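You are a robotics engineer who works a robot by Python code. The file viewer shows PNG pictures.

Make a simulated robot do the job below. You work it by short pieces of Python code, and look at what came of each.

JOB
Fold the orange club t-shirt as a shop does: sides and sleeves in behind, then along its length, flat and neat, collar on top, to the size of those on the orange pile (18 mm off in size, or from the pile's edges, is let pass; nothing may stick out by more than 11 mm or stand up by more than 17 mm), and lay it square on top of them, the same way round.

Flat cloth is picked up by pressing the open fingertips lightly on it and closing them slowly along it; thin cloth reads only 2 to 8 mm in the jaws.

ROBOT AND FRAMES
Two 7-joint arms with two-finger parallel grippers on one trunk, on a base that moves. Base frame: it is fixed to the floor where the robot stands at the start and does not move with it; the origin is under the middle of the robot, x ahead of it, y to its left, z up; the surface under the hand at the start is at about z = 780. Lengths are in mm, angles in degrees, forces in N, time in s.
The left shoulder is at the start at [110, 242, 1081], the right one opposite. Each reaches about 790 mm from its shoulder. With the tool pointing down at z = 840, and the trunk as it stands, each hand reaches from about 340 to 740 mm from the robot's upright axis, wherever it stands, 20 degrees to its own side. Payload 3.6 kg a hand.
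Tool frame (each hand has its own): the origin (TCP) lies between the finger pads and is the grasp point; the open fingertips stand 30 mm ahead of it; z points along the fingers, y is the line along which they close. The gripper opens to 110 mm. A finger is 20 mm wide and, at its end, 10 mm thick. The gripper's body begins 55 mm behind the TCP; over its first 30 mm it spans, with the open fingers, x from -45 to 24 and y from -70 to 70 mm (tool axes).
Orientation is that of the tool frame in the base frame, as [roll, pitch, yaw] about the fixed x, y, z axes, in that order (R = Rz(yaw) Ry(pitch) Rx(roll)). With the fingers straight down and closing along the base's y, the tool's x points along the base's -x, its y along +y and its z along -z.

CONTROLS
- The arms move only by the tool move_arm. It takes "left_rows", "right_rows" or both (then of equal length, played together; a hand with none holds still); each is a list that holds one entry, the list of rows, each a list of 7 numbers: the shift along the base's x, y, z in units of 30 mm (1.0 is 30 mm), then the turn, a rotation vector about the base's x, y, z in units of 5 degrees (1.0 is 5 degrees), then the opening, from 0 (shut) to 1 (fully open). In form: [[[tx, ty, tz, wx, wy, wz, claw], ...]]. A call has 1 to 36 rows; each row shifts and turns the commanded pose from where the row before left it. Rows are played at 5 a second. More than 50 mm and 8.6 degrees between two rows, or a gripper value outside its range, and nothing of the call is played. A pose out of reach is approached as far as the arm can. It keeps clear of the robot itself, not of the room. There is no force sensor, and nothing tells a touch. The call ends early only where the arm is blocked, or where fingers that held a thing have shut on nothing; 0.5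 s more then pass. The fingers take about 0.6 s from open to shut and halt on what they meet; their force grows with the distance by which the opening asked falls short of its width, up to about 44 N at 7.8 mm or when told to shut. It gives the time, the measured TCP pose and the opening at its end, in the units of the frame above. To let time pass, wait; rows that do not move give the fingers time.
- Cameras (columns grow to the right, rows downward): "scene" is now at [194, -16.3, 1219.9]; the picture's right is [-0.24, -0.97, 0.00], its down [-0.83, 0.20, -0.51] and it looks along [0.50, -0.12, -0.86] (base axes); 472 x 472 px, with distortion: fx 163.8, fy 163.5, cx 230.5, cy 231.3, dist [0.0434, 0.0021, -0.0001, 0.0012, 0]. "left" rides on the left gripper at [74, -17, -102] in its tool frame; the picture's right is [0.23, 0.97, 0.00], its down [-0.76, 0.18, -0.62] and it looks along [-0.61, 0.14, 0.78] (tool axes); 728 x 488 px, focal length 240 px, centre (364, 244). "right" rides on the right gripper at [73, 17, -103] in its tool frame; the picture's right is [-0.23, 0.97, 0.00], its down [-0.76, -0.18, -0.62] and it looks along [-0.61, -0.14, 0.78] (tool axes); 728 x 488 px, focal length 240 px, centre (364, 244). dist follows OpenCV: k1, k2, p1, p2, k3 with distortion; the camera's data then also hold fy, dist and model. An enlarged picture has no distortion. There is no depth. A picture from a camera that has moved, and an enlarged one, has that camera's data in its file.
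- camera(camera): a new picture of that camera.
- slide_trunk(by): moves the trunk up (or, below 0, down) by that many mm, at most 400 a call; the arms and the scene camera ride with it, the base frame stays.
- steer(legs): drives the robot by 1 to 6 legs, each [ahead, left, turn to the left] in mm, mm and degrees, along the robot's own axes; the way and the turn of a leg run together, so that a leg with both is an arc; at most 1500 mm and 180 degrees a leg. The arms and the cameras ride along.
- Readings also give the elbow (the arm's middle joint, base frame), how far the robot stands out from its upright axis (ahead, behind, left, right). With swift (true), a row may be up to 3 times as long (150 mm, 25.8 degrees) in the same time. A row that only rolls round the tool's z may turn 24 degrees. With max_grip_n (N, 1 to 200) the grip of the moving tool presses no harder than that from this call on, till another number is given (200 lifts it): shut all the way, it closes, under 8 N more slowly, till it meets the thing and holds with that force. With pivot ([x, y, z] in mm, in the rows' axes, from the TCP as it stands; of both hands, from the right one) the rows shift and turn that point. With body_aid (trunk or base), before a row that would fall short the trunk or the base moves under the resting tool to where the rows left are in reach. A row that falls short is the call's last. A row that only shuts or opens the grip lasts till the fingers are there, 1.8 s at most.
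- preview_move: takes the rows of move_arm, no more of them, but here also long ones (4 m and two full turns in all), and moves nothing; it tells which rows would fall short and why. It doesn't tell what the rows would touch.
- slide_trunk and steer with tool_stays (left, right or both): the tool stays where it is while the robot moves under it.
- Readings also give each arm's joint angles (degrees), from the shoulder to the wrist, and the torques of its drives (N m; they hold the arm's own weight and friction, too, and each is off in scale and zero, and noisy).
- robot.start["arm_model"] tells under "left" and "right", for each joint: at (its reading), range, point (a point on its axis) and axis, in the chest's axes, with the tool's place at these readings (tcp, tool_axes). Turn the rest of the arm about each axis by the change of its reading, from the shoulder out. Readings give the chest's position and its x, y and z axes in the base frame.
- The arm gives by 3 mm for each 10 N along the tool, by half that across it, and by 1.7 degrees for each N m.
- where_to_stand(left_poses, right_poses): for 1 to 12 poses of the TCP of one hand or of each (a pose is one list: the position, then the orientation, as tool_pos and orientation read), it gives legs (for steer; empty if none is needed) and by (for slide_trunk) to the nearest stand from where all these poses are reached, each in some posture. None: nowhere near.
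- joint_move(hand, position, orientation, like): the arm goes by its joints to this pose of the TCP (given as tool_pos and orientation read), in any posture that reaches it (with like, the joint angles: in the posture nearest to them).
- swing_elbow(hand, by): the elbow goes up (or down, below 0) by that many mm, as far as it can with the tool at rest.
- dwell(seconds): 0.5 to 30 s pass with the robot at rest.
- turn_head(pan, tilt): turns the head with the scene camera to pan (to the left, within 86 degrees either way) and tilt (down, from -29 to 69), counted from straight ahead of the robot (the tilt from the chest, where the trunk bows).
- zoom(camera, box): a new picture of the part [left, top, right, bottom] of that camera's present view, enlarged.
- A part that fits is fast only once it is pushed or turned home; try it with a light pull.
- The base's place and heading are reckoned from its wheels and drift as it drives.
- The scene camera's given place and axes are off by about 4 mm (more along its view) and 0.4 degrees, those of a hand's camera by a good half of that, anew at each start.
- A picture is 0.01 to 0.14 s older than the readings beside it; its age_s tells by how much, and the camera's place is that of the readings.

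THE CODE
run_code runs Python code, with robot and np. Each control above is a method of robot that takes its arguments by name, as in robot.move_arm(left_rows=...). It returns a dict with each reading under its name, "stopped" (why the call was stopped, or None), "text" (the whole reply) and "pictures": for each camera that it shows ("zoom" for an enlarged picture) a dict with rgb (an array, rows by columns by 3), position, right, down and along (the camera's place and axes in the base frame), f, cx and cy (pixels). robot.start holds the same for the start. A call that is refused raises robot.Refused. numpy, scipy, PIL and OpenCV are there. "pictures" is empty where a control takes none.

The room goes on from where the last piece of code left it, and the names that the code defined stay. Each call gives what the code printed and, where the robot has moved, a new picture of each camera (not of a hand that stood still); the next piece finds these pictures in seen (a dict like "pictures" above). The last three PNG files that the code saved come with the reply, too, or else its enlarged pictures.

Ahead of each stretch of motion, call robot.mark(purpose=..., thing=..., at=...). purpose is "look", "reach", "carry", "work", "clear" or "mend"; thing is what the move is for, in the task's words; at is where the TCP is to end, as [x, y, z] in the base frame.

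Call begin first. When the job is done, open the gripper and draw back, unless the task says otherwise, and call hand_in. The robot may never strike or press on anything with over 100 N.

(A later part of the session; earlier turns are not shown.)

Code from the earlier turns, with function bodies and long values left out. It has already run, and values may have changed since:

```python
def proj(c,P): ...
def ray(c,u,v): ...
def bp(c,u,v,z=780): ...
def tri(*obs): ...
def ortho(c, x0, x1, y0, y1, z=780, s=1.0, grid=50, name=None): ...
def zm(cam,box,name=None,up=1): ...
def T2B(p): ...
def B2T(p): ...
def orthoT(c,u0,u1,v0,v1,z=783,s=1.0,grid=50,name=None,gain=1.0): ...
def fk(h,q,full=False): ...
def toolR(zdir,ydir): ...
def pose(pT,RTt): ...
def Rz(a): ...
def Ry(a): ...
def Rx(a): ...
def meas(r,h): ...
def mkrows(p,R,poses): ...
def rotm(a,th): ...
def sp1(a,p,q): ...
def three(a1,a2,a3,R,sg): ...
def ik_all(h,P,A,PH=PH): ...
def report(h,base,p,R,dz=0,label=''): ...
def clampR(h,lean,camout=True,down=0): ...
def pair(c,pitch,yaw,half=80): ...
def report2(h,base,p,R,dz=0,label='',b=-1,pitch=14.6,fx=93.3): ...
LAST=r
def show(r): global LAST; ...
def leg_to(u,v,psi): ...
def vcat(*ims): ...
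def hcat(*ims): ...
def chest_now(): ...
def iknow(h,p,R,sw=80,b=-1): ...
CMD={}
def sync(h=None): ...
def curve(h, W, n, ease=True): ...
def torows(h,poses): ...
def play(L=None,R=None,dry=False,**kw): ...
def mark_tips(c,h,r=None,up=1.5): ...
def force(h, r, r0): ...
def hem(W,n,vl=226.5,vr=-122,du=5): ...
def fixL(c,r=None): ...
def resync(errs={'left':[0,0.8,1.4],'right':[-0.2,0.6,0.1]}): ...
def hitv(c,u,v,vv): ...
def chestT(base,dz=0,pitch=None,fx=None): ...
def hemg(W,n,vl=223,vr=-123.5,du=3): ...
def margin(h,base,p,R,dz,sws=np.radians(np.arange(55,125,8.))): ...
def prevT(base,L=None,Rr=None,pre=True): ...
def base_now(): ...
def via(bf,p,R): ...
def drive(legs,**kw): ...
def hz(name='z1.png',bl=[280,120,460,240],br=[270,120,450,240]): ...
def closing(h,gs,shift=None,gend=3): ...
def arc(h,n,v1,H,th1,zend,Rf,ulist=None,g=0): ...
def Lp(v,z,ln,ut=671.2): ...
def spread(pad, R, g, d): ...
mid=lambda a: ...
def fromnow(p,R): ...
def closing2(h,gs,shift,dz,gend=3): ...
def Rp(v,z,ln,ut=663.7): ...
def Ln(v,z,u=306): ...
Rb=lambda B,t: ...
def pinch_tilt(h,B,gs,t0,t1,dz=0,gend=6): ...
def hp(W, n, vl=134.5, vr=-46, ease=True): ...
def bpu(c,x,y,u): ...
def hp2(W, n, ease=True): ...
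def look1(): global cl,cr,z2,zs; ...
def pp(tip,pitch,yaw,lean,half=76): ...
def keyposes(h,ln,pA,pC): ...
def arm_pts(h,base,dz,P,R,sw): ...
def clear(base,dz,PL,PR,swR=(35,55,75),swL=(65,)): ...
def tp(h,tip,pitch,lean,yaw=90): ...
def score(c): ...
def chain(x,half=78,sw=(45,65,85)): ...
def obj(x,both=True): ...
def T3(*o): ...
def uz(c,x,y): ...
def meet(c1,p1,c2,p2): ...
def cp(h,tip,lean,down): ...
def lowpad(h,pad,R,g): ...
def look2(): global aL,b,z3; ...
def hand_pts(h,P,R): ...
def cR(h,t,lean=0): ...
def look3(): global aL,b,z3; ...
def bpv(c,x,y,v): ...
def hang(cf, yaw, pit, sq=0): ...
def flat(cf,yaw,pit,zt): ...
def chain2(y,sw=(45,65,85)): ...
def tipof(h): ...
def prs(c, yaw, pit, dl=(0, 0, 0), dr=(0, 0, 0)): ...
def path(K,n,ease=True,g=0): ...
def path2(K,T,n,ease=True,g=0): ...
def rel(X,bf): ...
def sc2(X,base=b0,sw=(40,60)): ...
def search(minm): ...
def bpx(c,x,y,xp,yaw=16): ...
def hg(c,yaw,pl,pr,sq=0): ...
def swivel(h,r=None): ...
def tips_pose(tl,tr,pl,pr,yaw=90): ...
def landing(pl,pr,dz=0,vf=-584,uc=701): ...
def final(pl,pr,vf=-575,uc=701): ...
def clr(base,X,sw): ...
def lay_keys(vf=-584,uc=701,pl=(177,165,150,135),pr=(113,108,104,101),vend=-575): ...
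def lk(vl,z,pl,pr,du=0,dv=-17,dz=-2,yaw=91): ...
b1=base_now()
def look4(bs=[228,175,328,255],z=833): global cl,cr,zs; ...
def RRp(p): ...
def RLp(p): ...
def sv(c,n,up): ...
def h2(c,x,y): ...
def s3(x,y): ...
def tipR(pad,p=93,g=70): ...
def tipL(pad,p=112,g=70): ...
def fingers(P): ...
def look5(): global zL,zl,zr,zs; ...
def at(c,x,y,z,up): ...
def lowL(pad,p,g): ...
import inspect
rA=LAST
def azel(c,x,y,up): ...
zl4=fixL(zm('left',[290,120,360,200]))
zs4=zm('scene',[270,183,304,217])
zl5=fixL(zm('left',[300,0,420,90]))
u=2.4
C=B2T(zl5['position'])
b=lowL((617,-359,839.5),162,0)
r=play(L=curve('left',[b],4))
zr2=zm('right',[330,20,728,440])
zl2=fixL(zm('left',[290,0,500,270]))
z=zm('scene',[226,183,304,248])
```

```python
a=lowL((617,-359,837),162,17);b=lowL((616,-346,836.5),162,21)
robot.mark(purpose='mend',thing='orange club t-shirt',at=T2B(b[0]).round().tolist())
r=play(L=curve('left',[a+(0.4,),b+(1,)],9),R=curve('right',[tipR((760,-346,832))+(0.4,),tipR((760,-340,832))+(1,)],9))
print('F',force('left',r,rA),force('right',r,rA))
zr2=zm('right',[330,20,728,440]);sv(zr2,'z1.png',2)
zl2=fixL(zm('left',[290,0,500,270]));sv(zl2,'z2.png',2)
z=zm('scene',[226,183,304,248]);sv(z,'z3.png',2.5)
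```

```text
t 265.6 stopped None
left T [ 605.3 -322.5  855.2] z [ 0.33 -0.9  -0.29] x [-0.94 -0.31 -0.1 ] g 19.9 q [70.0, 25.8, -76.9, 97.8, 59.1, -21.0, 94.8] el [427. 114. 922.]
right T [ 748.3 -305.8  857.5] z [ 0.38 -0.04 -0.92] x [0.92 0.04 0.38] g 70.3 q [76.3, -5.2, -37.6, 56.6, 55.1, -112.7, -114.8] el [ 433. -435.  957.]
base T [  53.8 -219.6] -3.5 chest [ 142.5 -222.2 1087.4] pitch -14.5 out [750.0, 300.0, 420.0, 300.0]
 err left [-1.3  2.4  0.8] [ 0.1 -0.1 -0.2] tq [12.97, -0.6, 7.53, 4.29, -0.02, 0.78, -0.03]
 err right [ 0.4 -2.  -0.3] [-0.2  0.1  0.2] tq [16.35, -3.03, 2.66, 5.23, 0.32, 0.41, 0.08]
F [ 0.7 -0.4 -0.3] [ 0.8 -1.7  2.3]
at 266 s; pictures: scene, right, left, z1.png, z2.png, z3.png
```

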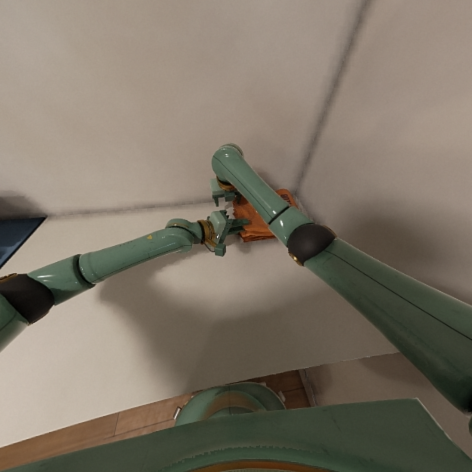

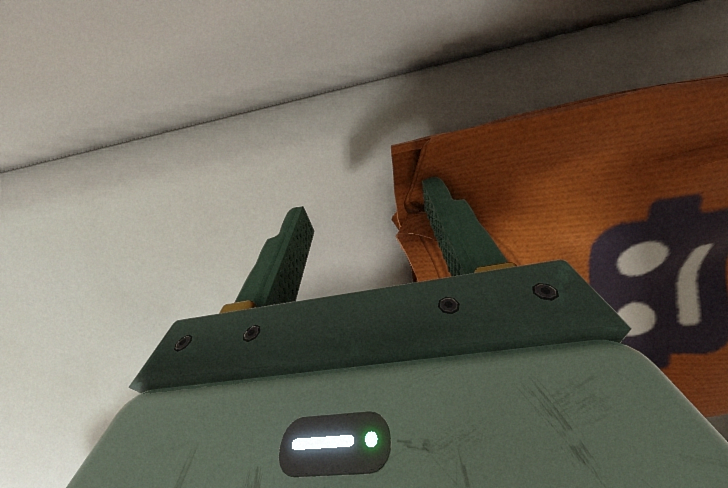

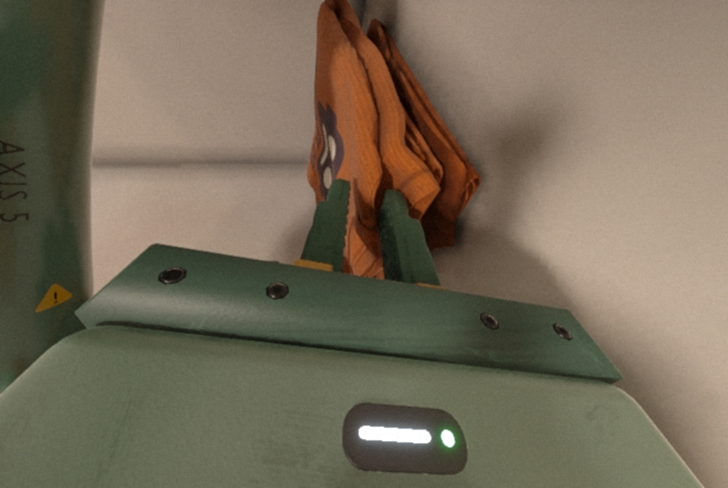

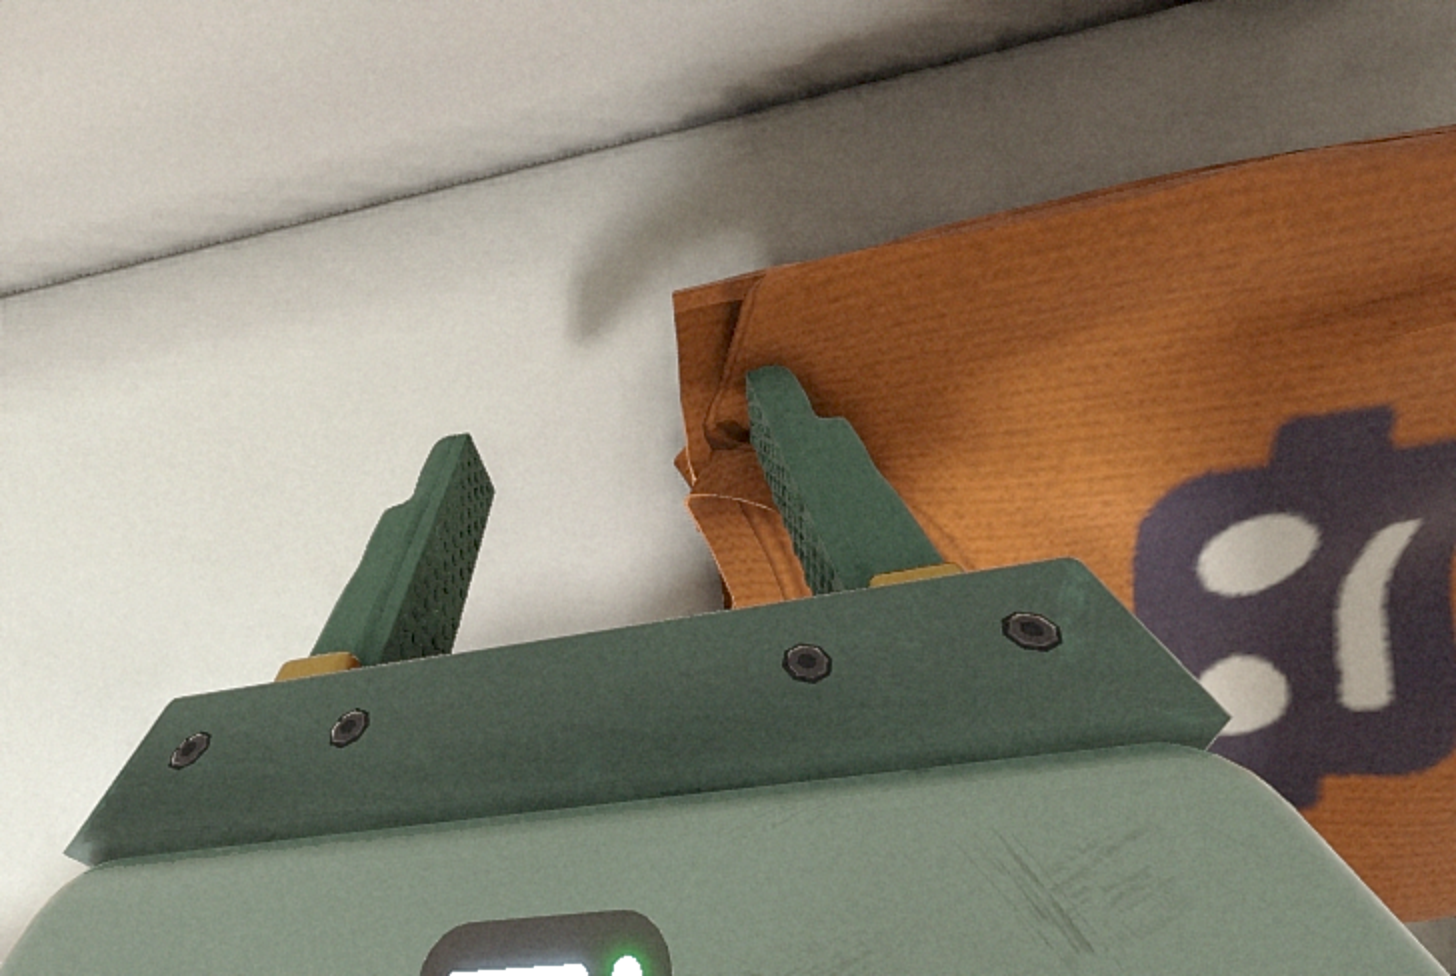

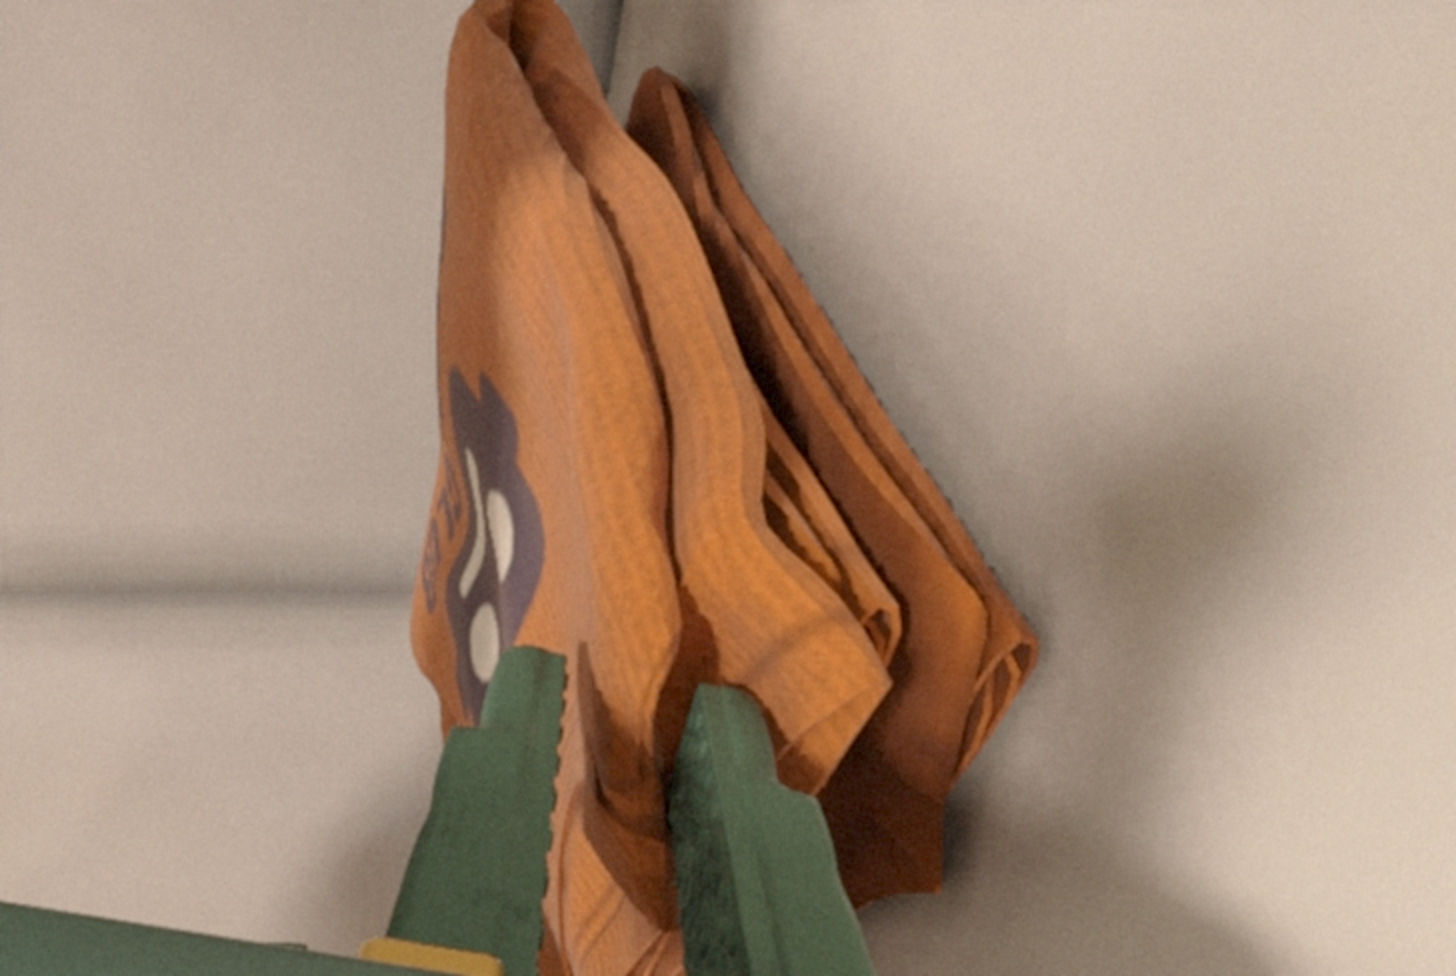

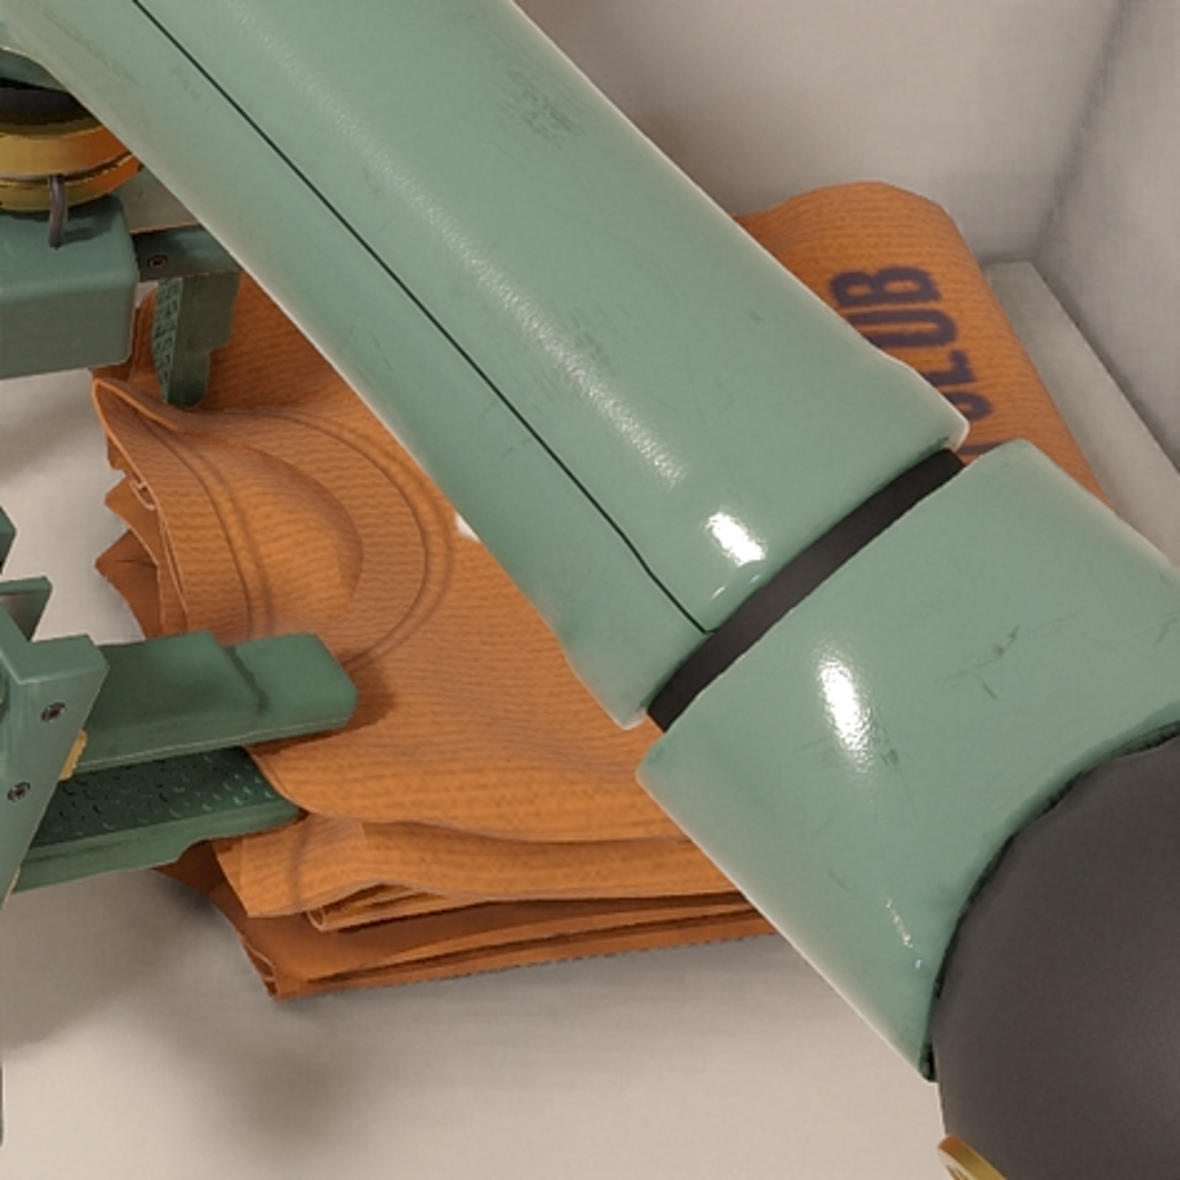

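```python
Ls=[lowL((615,-343,841),162,23),lowL((612,-322,845),162,28),lowL((606,-290,856),162,34)]
Rs=[(CMD['right'][0]+[0,-1,22],CMD['right'][1],70/110),(np.array([715,-370,925.]),RRp(93),70/110),(np.array([665,-430,950.]),RRp(93),70/110)]
for l,q in zip(Ls,Rs):
    print(clr(b1,{'left':l[:2],'right':q[:2]},(40,)))
play(L=curve('left',Ls,10),R=curve('right',Rs,10),dry=True)
```

```text
(array([[55.8857017 , 92.3061417 , 44.60081502, 17.08036123]]), np.float64(431.71842578886344), np.float64(551.951972675242), np.float64(50.66926274098411))
(array([[80.64902917, 74.48325786, 77.48674767, 25.19170674]]), np.float64(419.3037209738418), np.float64(502.9068562375769), np.float64(54.4572231884929))
(array([[127.52406055,  14.00512466, 127.48674767,   2.93347538]]), np.float64(398.98418871090536), np.float64(445.8562773752472), np.float64(60.47465002370668))
PREVIEW every row is in reach
at 266 s; pictures: scene
```

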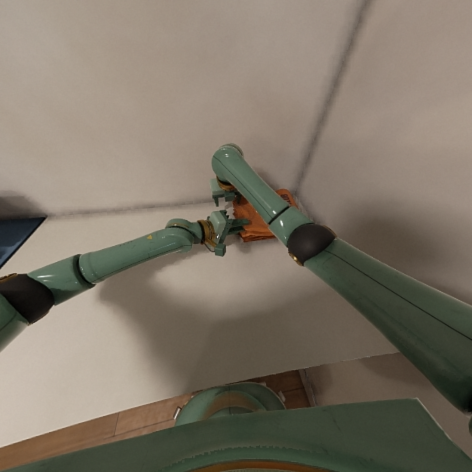

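```python
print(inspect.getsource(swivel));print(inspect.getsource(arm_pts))
try: print(swivel('right',LAST))
except Exception as e: print(e)
L0=Ls[-1][:2]
for P in [(715,-370,925),(700,-400,940),(690,-430,930),(665,-430,950),(720,-470,920),(750,-510,885),(755,-520,870),(600,-450,900),(600,-380,940),(560,-450,870)]:
    c=clr(b1,{'left':L0,'right':(np.array(P,float),RRp(93))},(15,25,40,55))
    print(P,None if c is None else c[0].round().tolist())
```

```text
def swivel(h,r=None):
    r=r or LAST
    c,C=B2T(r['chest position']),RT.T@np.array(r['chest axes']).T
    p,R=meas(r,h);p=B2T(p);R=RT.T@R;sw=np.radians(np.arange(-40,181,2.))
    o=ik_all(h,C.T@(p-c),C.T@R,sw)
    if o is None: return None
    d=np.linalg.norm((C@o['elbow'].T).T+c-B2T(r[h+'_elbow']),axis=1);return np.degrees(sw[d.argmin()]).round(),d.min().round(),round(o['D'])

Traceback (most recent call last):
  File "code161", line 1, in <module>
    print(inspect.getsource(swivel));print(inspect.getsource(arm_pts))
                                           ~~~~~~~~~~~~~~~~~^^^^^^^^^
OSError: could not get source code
at 266 s; pictures: none, as the robot has not moved
```

```python
print(swivel('right'),swivel('left'))
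L0=Ls[-1][:2]
for P in [(715,-370,925),(700,-400,940),(690,-430,930),(665,-430,950),(720,-470,920),(750,-510,885),(755,-520,870),(600,-450,900),(600,-380,940),(560,-450,870)]:
    c=clr(b1,{'left':L0,'right':(np.array(P,float),RRp(93))},(15,25,40,55))
    print(P,None if c is None else c[0].round().tolist())
```

```text
(np.float64(42.0), np.float64(2.0), 557) (np.float64(78.0), np.float64(3.0), 439)
(715, -370, 925) [[99.0, 92.0, 77.0, 14.0], [99.0, 92.0, 77.0, 20.0], [99.0, 74.0, 77.0, 25.0], [99.0, 41.0, 77.0, 34.0]]
(700, -400, 940) [[115.0, 92.0, 92.0, 6.0], [115.0, 90.0, 92.0, 9.0], [115.0, 47.0, 92.0, 18.0], [115.0, 12.0, 92.0, 29.0]]
(690, -430, 930) [[119.0, 92.0, 102.0, 3.0], [119.0, 63.0, 102.0, 8.0], [119.0, 20.0, 102.0, 19.0], [119.0, -17.0, 102.0, 31.0]]
(665, -430, 950) [[128.0, 92.0, 127.0, -30.0], [128.0, 61.0, 127.0, -30.0], [128.0, 14.0, 127.0, 3.0], [128.0, -25.0, 127.0, 22.0]]
(720, -470, 920) [[150.0, 68.0, 72.0, 21.0], [150.0, 39.0, 72.0, 24.0], [150.0, 1.0, 72.0, 32.0], [150.0, -31.0, 72.0, 43.0]]
(750, -510, 885) [[180.0, 47.0, 42.0, 31.0], [180.0, 23.0, 42.0, 37.0], [180.0, -9.0, 42.0, 44.0], [180.0, -35.0, 42.0, 50.0]]
(755, -520, 870) [[186.0, 42.0, 37.0, 32.0], [186.0, 19.0, 37.0, 37.0], [186.0, -11.0, 37.0, 43.0], [186.0, -35.0, 37.0, 46.0]]
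(600, -450, 900) [[107.0, 71.0, 192.0, -30.0], [107.0, 32.0, 192.0, -30.0], [107.0, -21.0, 192.0, -3.0], [107.0, -66.0, 192.0, 21.0]]
(600, -380, 940) [[75.0, 92.0, 192.0, -30.0], [75.0, 92.0, 192.0, -30.0], [75.0, 47.0, 192.0, -30.0], [75.0, 1.0, 192.0, -30.0]]
(560, -450, 870) [[108.0, 68.0, 232.0, -30.0], [108.0, 26.0, 232.0, -30.0], [108.0, -30.0, 232.0, -3.0], [108.0, -77.0, 232.0, 21.0]]
at 266 s; pictures: none, as the robot has not moved
```

```python
zl4=fixL(zm('left',[290,120,360,200]));sv(zl4,'z1.png',2)
zs4=zm('scene',[270,183,304,217]);sv(zs4,'z2.png',2.4)
for p in (105,115,125,135):
  for pad in [(760,-490,870),(760,-555,845)]:
    for g in (0,40):
        t=tipR(pad,p,g);c=clr(b1,{'left':L0,'right':t[:2]},(25,40,55))
        print(p,pad,g,t[0].round(),None if c is None else c[0].round().tolist())
```

```text
105 (760, -490, 870) 0 [ 748. -483.  897.] [[150.0, 63.0, 45.0, 29.0], [150.0, 29.0, 45.0, 36.0], [150.0, 2.0, 45.0, 43.0]]
105 (760, -490, 870) 40 [ 748. -464.  892.] [[135.0, 76.0, 45.0, 27.0], [135.0, 43.0, 45.0, 34.0], [135.0, 15.0, 45.0, 40.0]]
105 (760, -555, 845) 0 [ 748. -548.  872.] [[195.0, 22.0, 45.0, 36.0], [195.0, -11.0, 45.0, 43.0], [195.0, -36.0, 45.0, 47.0]]
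105 (760, -555, 845) 40 [ 748. -529.  867.] [[177.0, 34.0, 45.0, 35.0], [177.0, 1.0, 45.0, 42.0], [177.0, -26.0, 45.0, 48.0]]
115 (760, -490, 870) 0 [ 748. -478.  895.] [[137.0, 86.0, 45.0, 25.0], [137.0, 52.0, 45.0, 32.0], [137.0, 24.0, 45.0, 38.0]]
115 (760, -490, 870) 40 [ 748. -460.  887.] [[122.0, 92.0, 45.0, 23.0], [122.0, 65.0, 45.0, 30.0], [122.0, 37.0, 45.0, 36.0]]
115 (760, -555, 845) 0 [ 748. -543.  870.] [[178.0, 43.0, 45.0, 33.0], [182.0, 10.0, 45.0, 40.0], [182.0, -17.0, 45.0, 46.0]]
115 (760, -555, 845) 40 [ 748. -525.  862.] [[160.0, 54.0, 45.0, 31.0], [165.0, 21.0, 45.0, 38.0], [165.0, -6.0, 45.0, 44.0]]
125 (760, -490, 870) 0 [ 748. -474.  893.] [[115.0, 92.0, 45.0, 21.0], [125.0, 74.0, 45.0, 28.0], [126.0, 47.0, 45.0, 34.0]]
125 (760, -490, 870) 40 [ 748. -458.  881.] [[99.0, 92.0, 46.0, 19.0], [109.0, 86.0, 46.0, 26.0], [110.0, 59.0, 46.0, 32.0]]
125 (760, -555, 845) 0 [ 748. -539.  868.] [[147.0, 62.0, 45.0, 29.0], [152.0, 30.0, 45.0, 37.0], [152.0, 3.0, 45.0, 43.0]]
125 (760, -555, 845) 40 [ 748. -523.  856.] [[129.0, 73.0, 46.0, 28.0], [133.0, 41.0, 46.0, 35.0], [133.0, 14.0, 46.0, 40.0]]
135 (760, -490, 870) 0 [ 748. -471.  890.] [[86.0, 92.0, 46.0, 18.0], [95.0, 92.0, 46.0, 25.0], [97.0, 68.0, 46.0, 30.0]]
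135 (760, -490, 870) 40 [ 748. -456.  875.] [[70.0, 92.0, 46.0, 17.0], [79.0, 92.0, 46.0, 23.0], [81.0, 80.0, 46.0, 28.0]]
135 (760, -555, 845) 0 [ 748. -536.  865.] [[116.0, 67.0, 46.0, 26.0], [119.0, 49.0, 46.0, 33.0], [119.0, 22.0, 46.0, 39.0]]
135 (760, -555, 845) 40 [ 748. -521.  850.] [[99.0, 82.0, 46.0, 25.0], [100.0, 59.0, 46.0, 31.0], [100.0, 33.0, 46.0, 37.0]]
at 266 s; pictures: z1.png, z2.png
```

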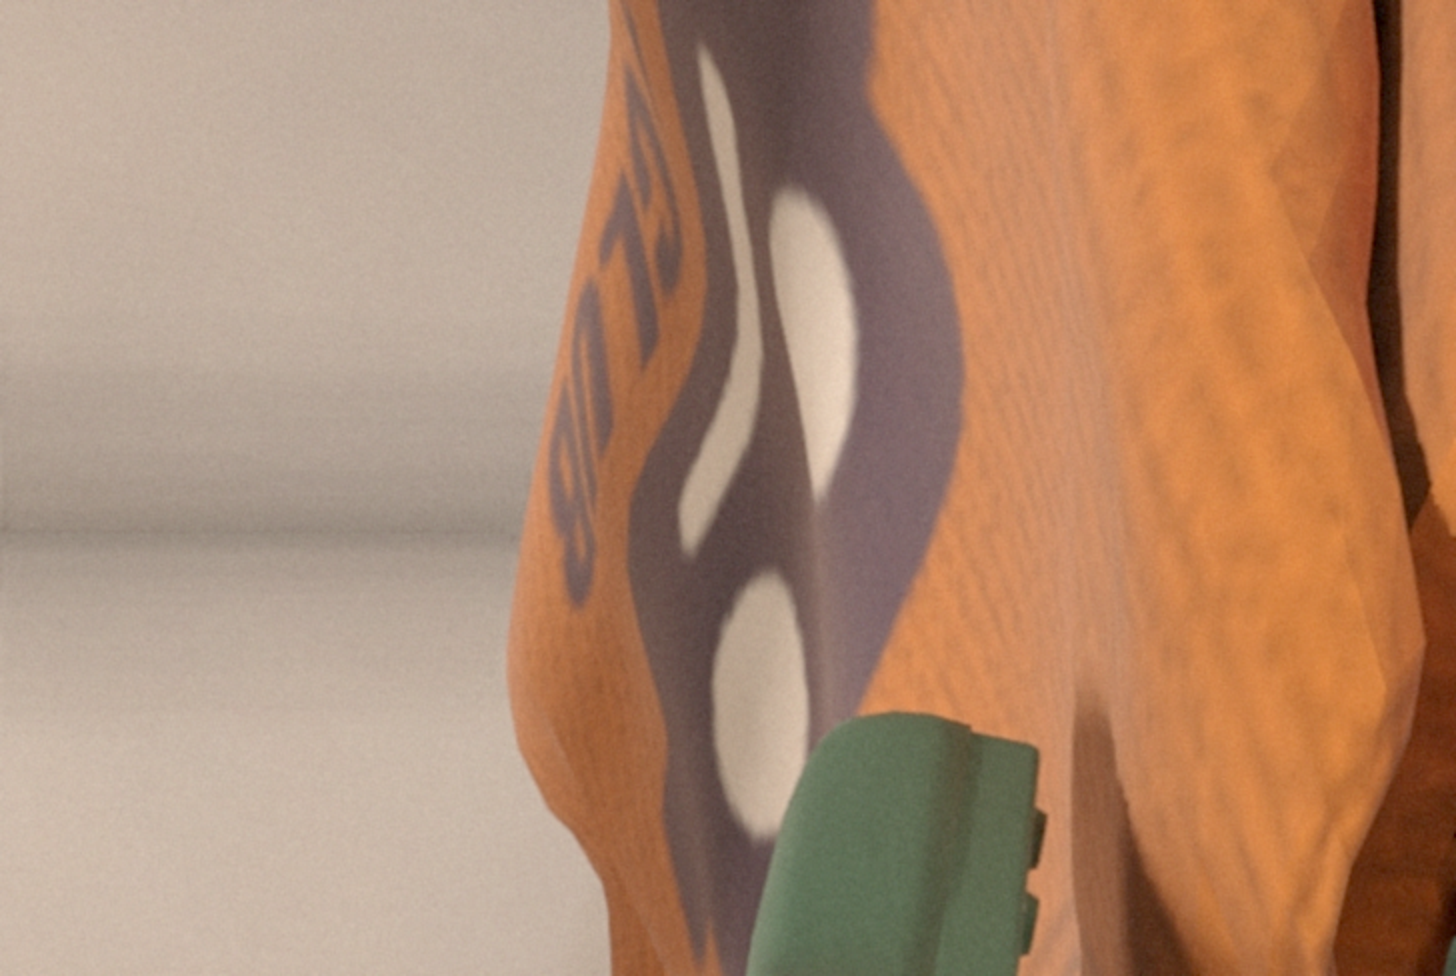

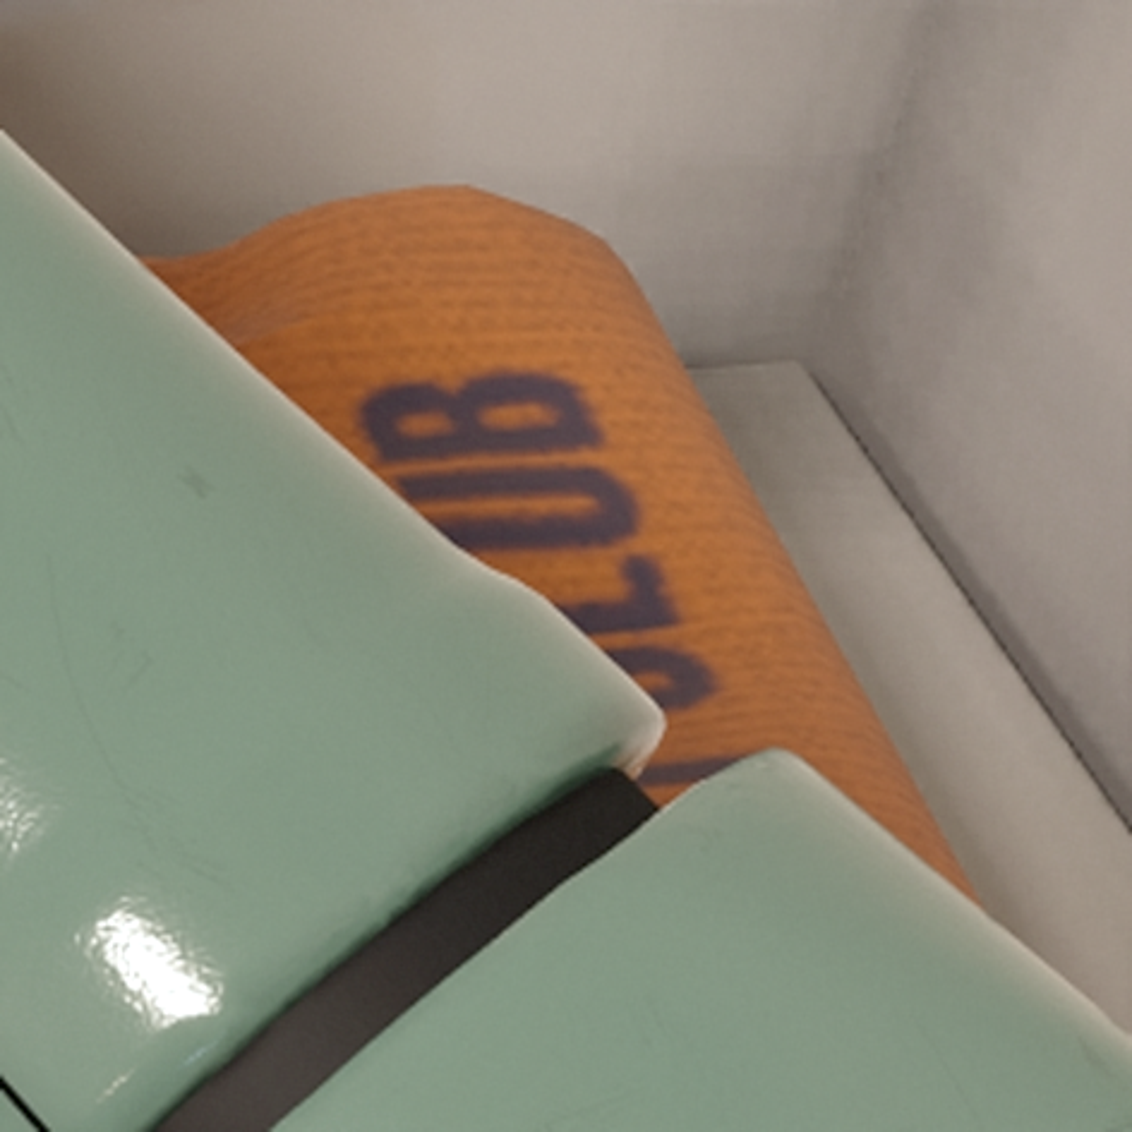

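```python
Ls=[lowL((615,-343,841),162,23)+(0.15,),lowL((612,-322,845),162,28)+(0.35,),lowL((606,-280,856),162,34)+(1,)]
t=tipR((764,-503,882),128,0)
Rs=[(CMD['right'][0]+[0,-1,22],CMD['right'][1],70/110,0.2),(np.array([749,-365,905.]),RRp(106),45/110,0.55),t+(1,)]
PL=curve('left',Ls,13);PR=curve('right',Rs,13)
for i in range(0,13,2): print(clr(b1,{'left':PL[i][:2],'right':PR[i][:2]},(42,))[0].round())
robot.mark(purpose='mend',thing='orange club t-shirt',at=T2B(t[0]).round().tolist())
r=play(L=PL,R=PR);rB=r
print(swivel('right'))
zl2=fixL(zm('left',[270,0,500,270]));sv(zl2,'z2.png',2)
z=zm('scene',[226,183,304,248]);sv(z,'z3.png',2.5)
```

```text
[[47. 92. 45. 18.]]
[[56. 92. 45. 18.]]
[[74. 92. 45. 18.]]
[[97. 92. 44. 21.]]
[[103.  92.  43.  23.]]
[[129.  79.  42.  27.]]
[[140.  69.  42.  29.]]
t 268.6 stopped None
left T [ 596.1 -258.1  880.8] z [ 0.33 -0.9  -0.29] x [-0.94 -0.32 -0.1 ] g 34.8 q [73.9, 38.5, -79.0, 108.3, 64.8, -18.9, 94.0] el [414. 177. 954.]
right T [ 752.2 -486.8  902.5] z [ 0.4  -0.56 -0.73] x [0.92 0.25 0.3 ] g 0.0 q [78.2, 9.8, -45.2, 64.8, 48.9, -128.9, -122.7] el [ 433. -515.  963.]
base T [  53.8 -219.6] -3.5 chest [ 142.8 -222.  1087.4] pitch -14.6 out [760.0, 300.0, 480.0, 350.0]
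 err left [-0.6  2.8  0.7] [ 0.   0.1 -0. ] tq [12.91, 0.54, 7.72, 3.25, -0.02, 0.73, -0.03]
 err right [-0.1 -0.6 -1.3] [ 0.1 -0.   0.2] tq [18.27, 0.04, 4.11, 4.62, -0.55, -0.25, 0.04]
(np.float64(50.0), np.float64(1.0), 538)
at 269 s; pictures: scene, right, left, z2.png, z3.png
```

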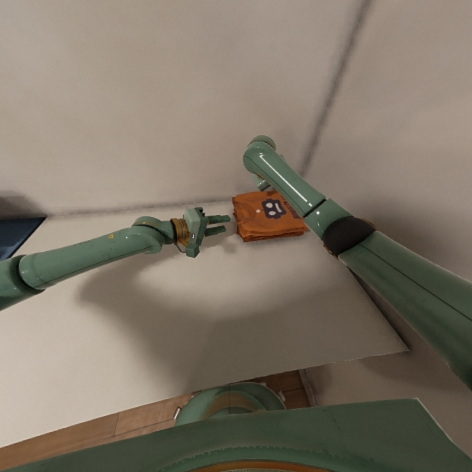

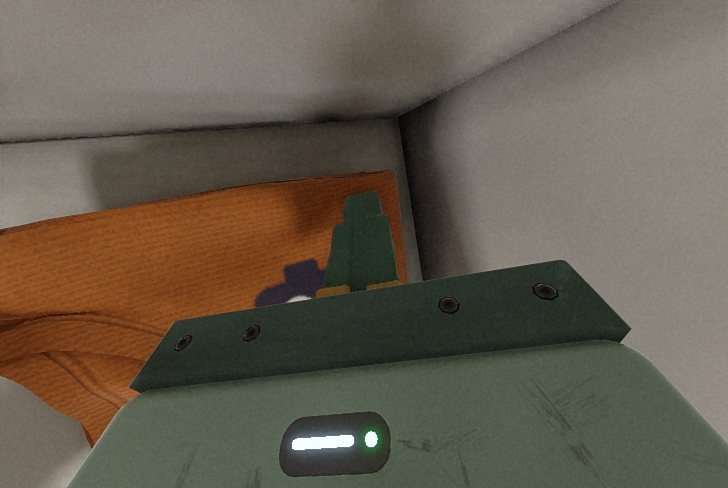

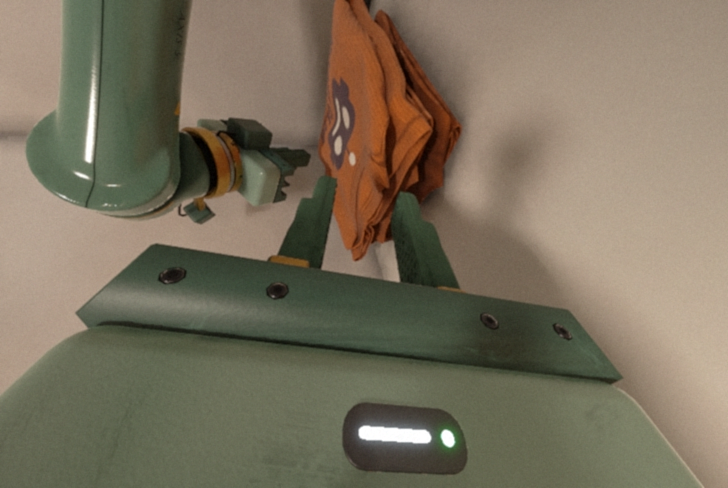

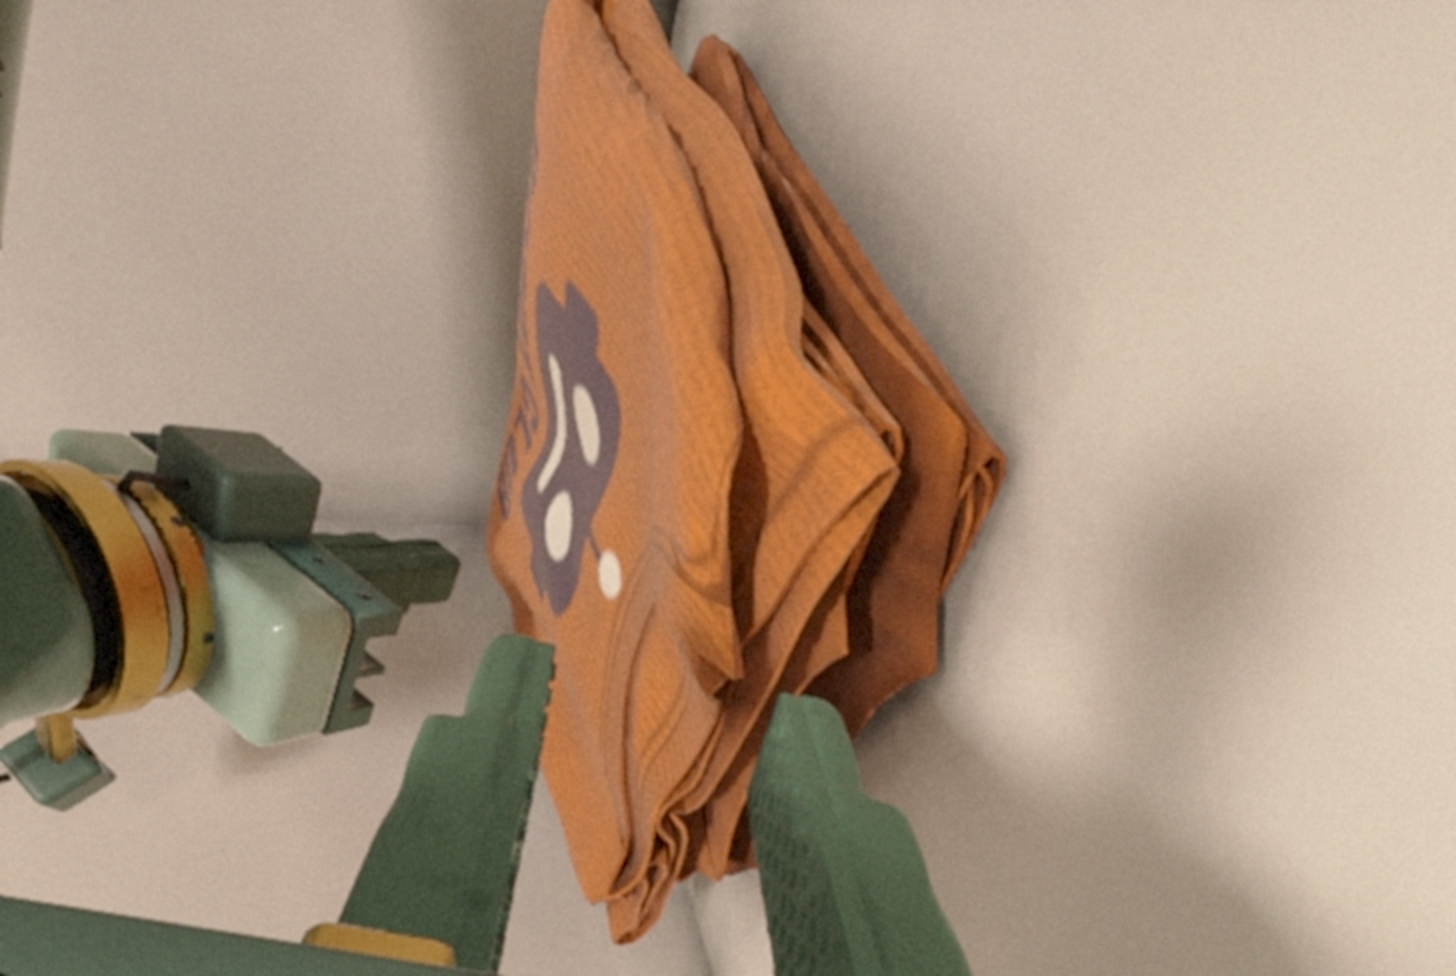

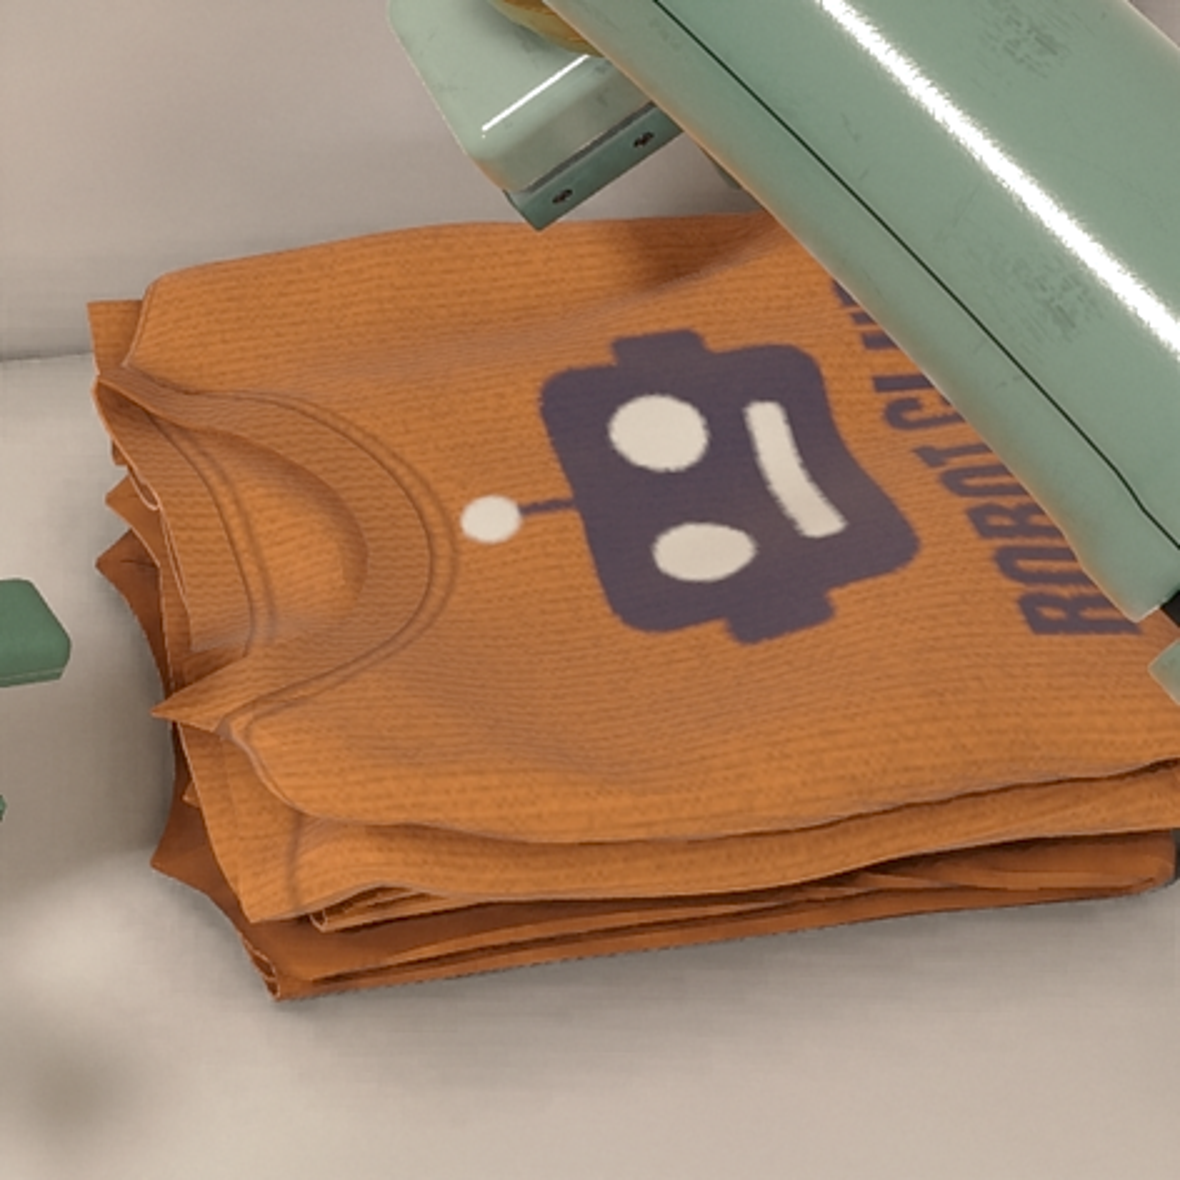

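```python
zr4=zm('right',[240,130,440,310]);sv(zr4,'z1.png',2)
zl4=fixL(zm('left',[290,100,380,200]));sv(zl4,'z2.png',2)
cR=robot.camera(camera='right')['pictures']['right']
orthoT(cR,660,830,-620,-300,z=845,s=4,grid=20,gain=1.6,name='z3.png')
print(B2T(cR['position']))
```

```text
[ 779.03847603 -424.40682471 1008.9       ]
at 269 s; pictures: z1.png, z2.png, z3.png
```

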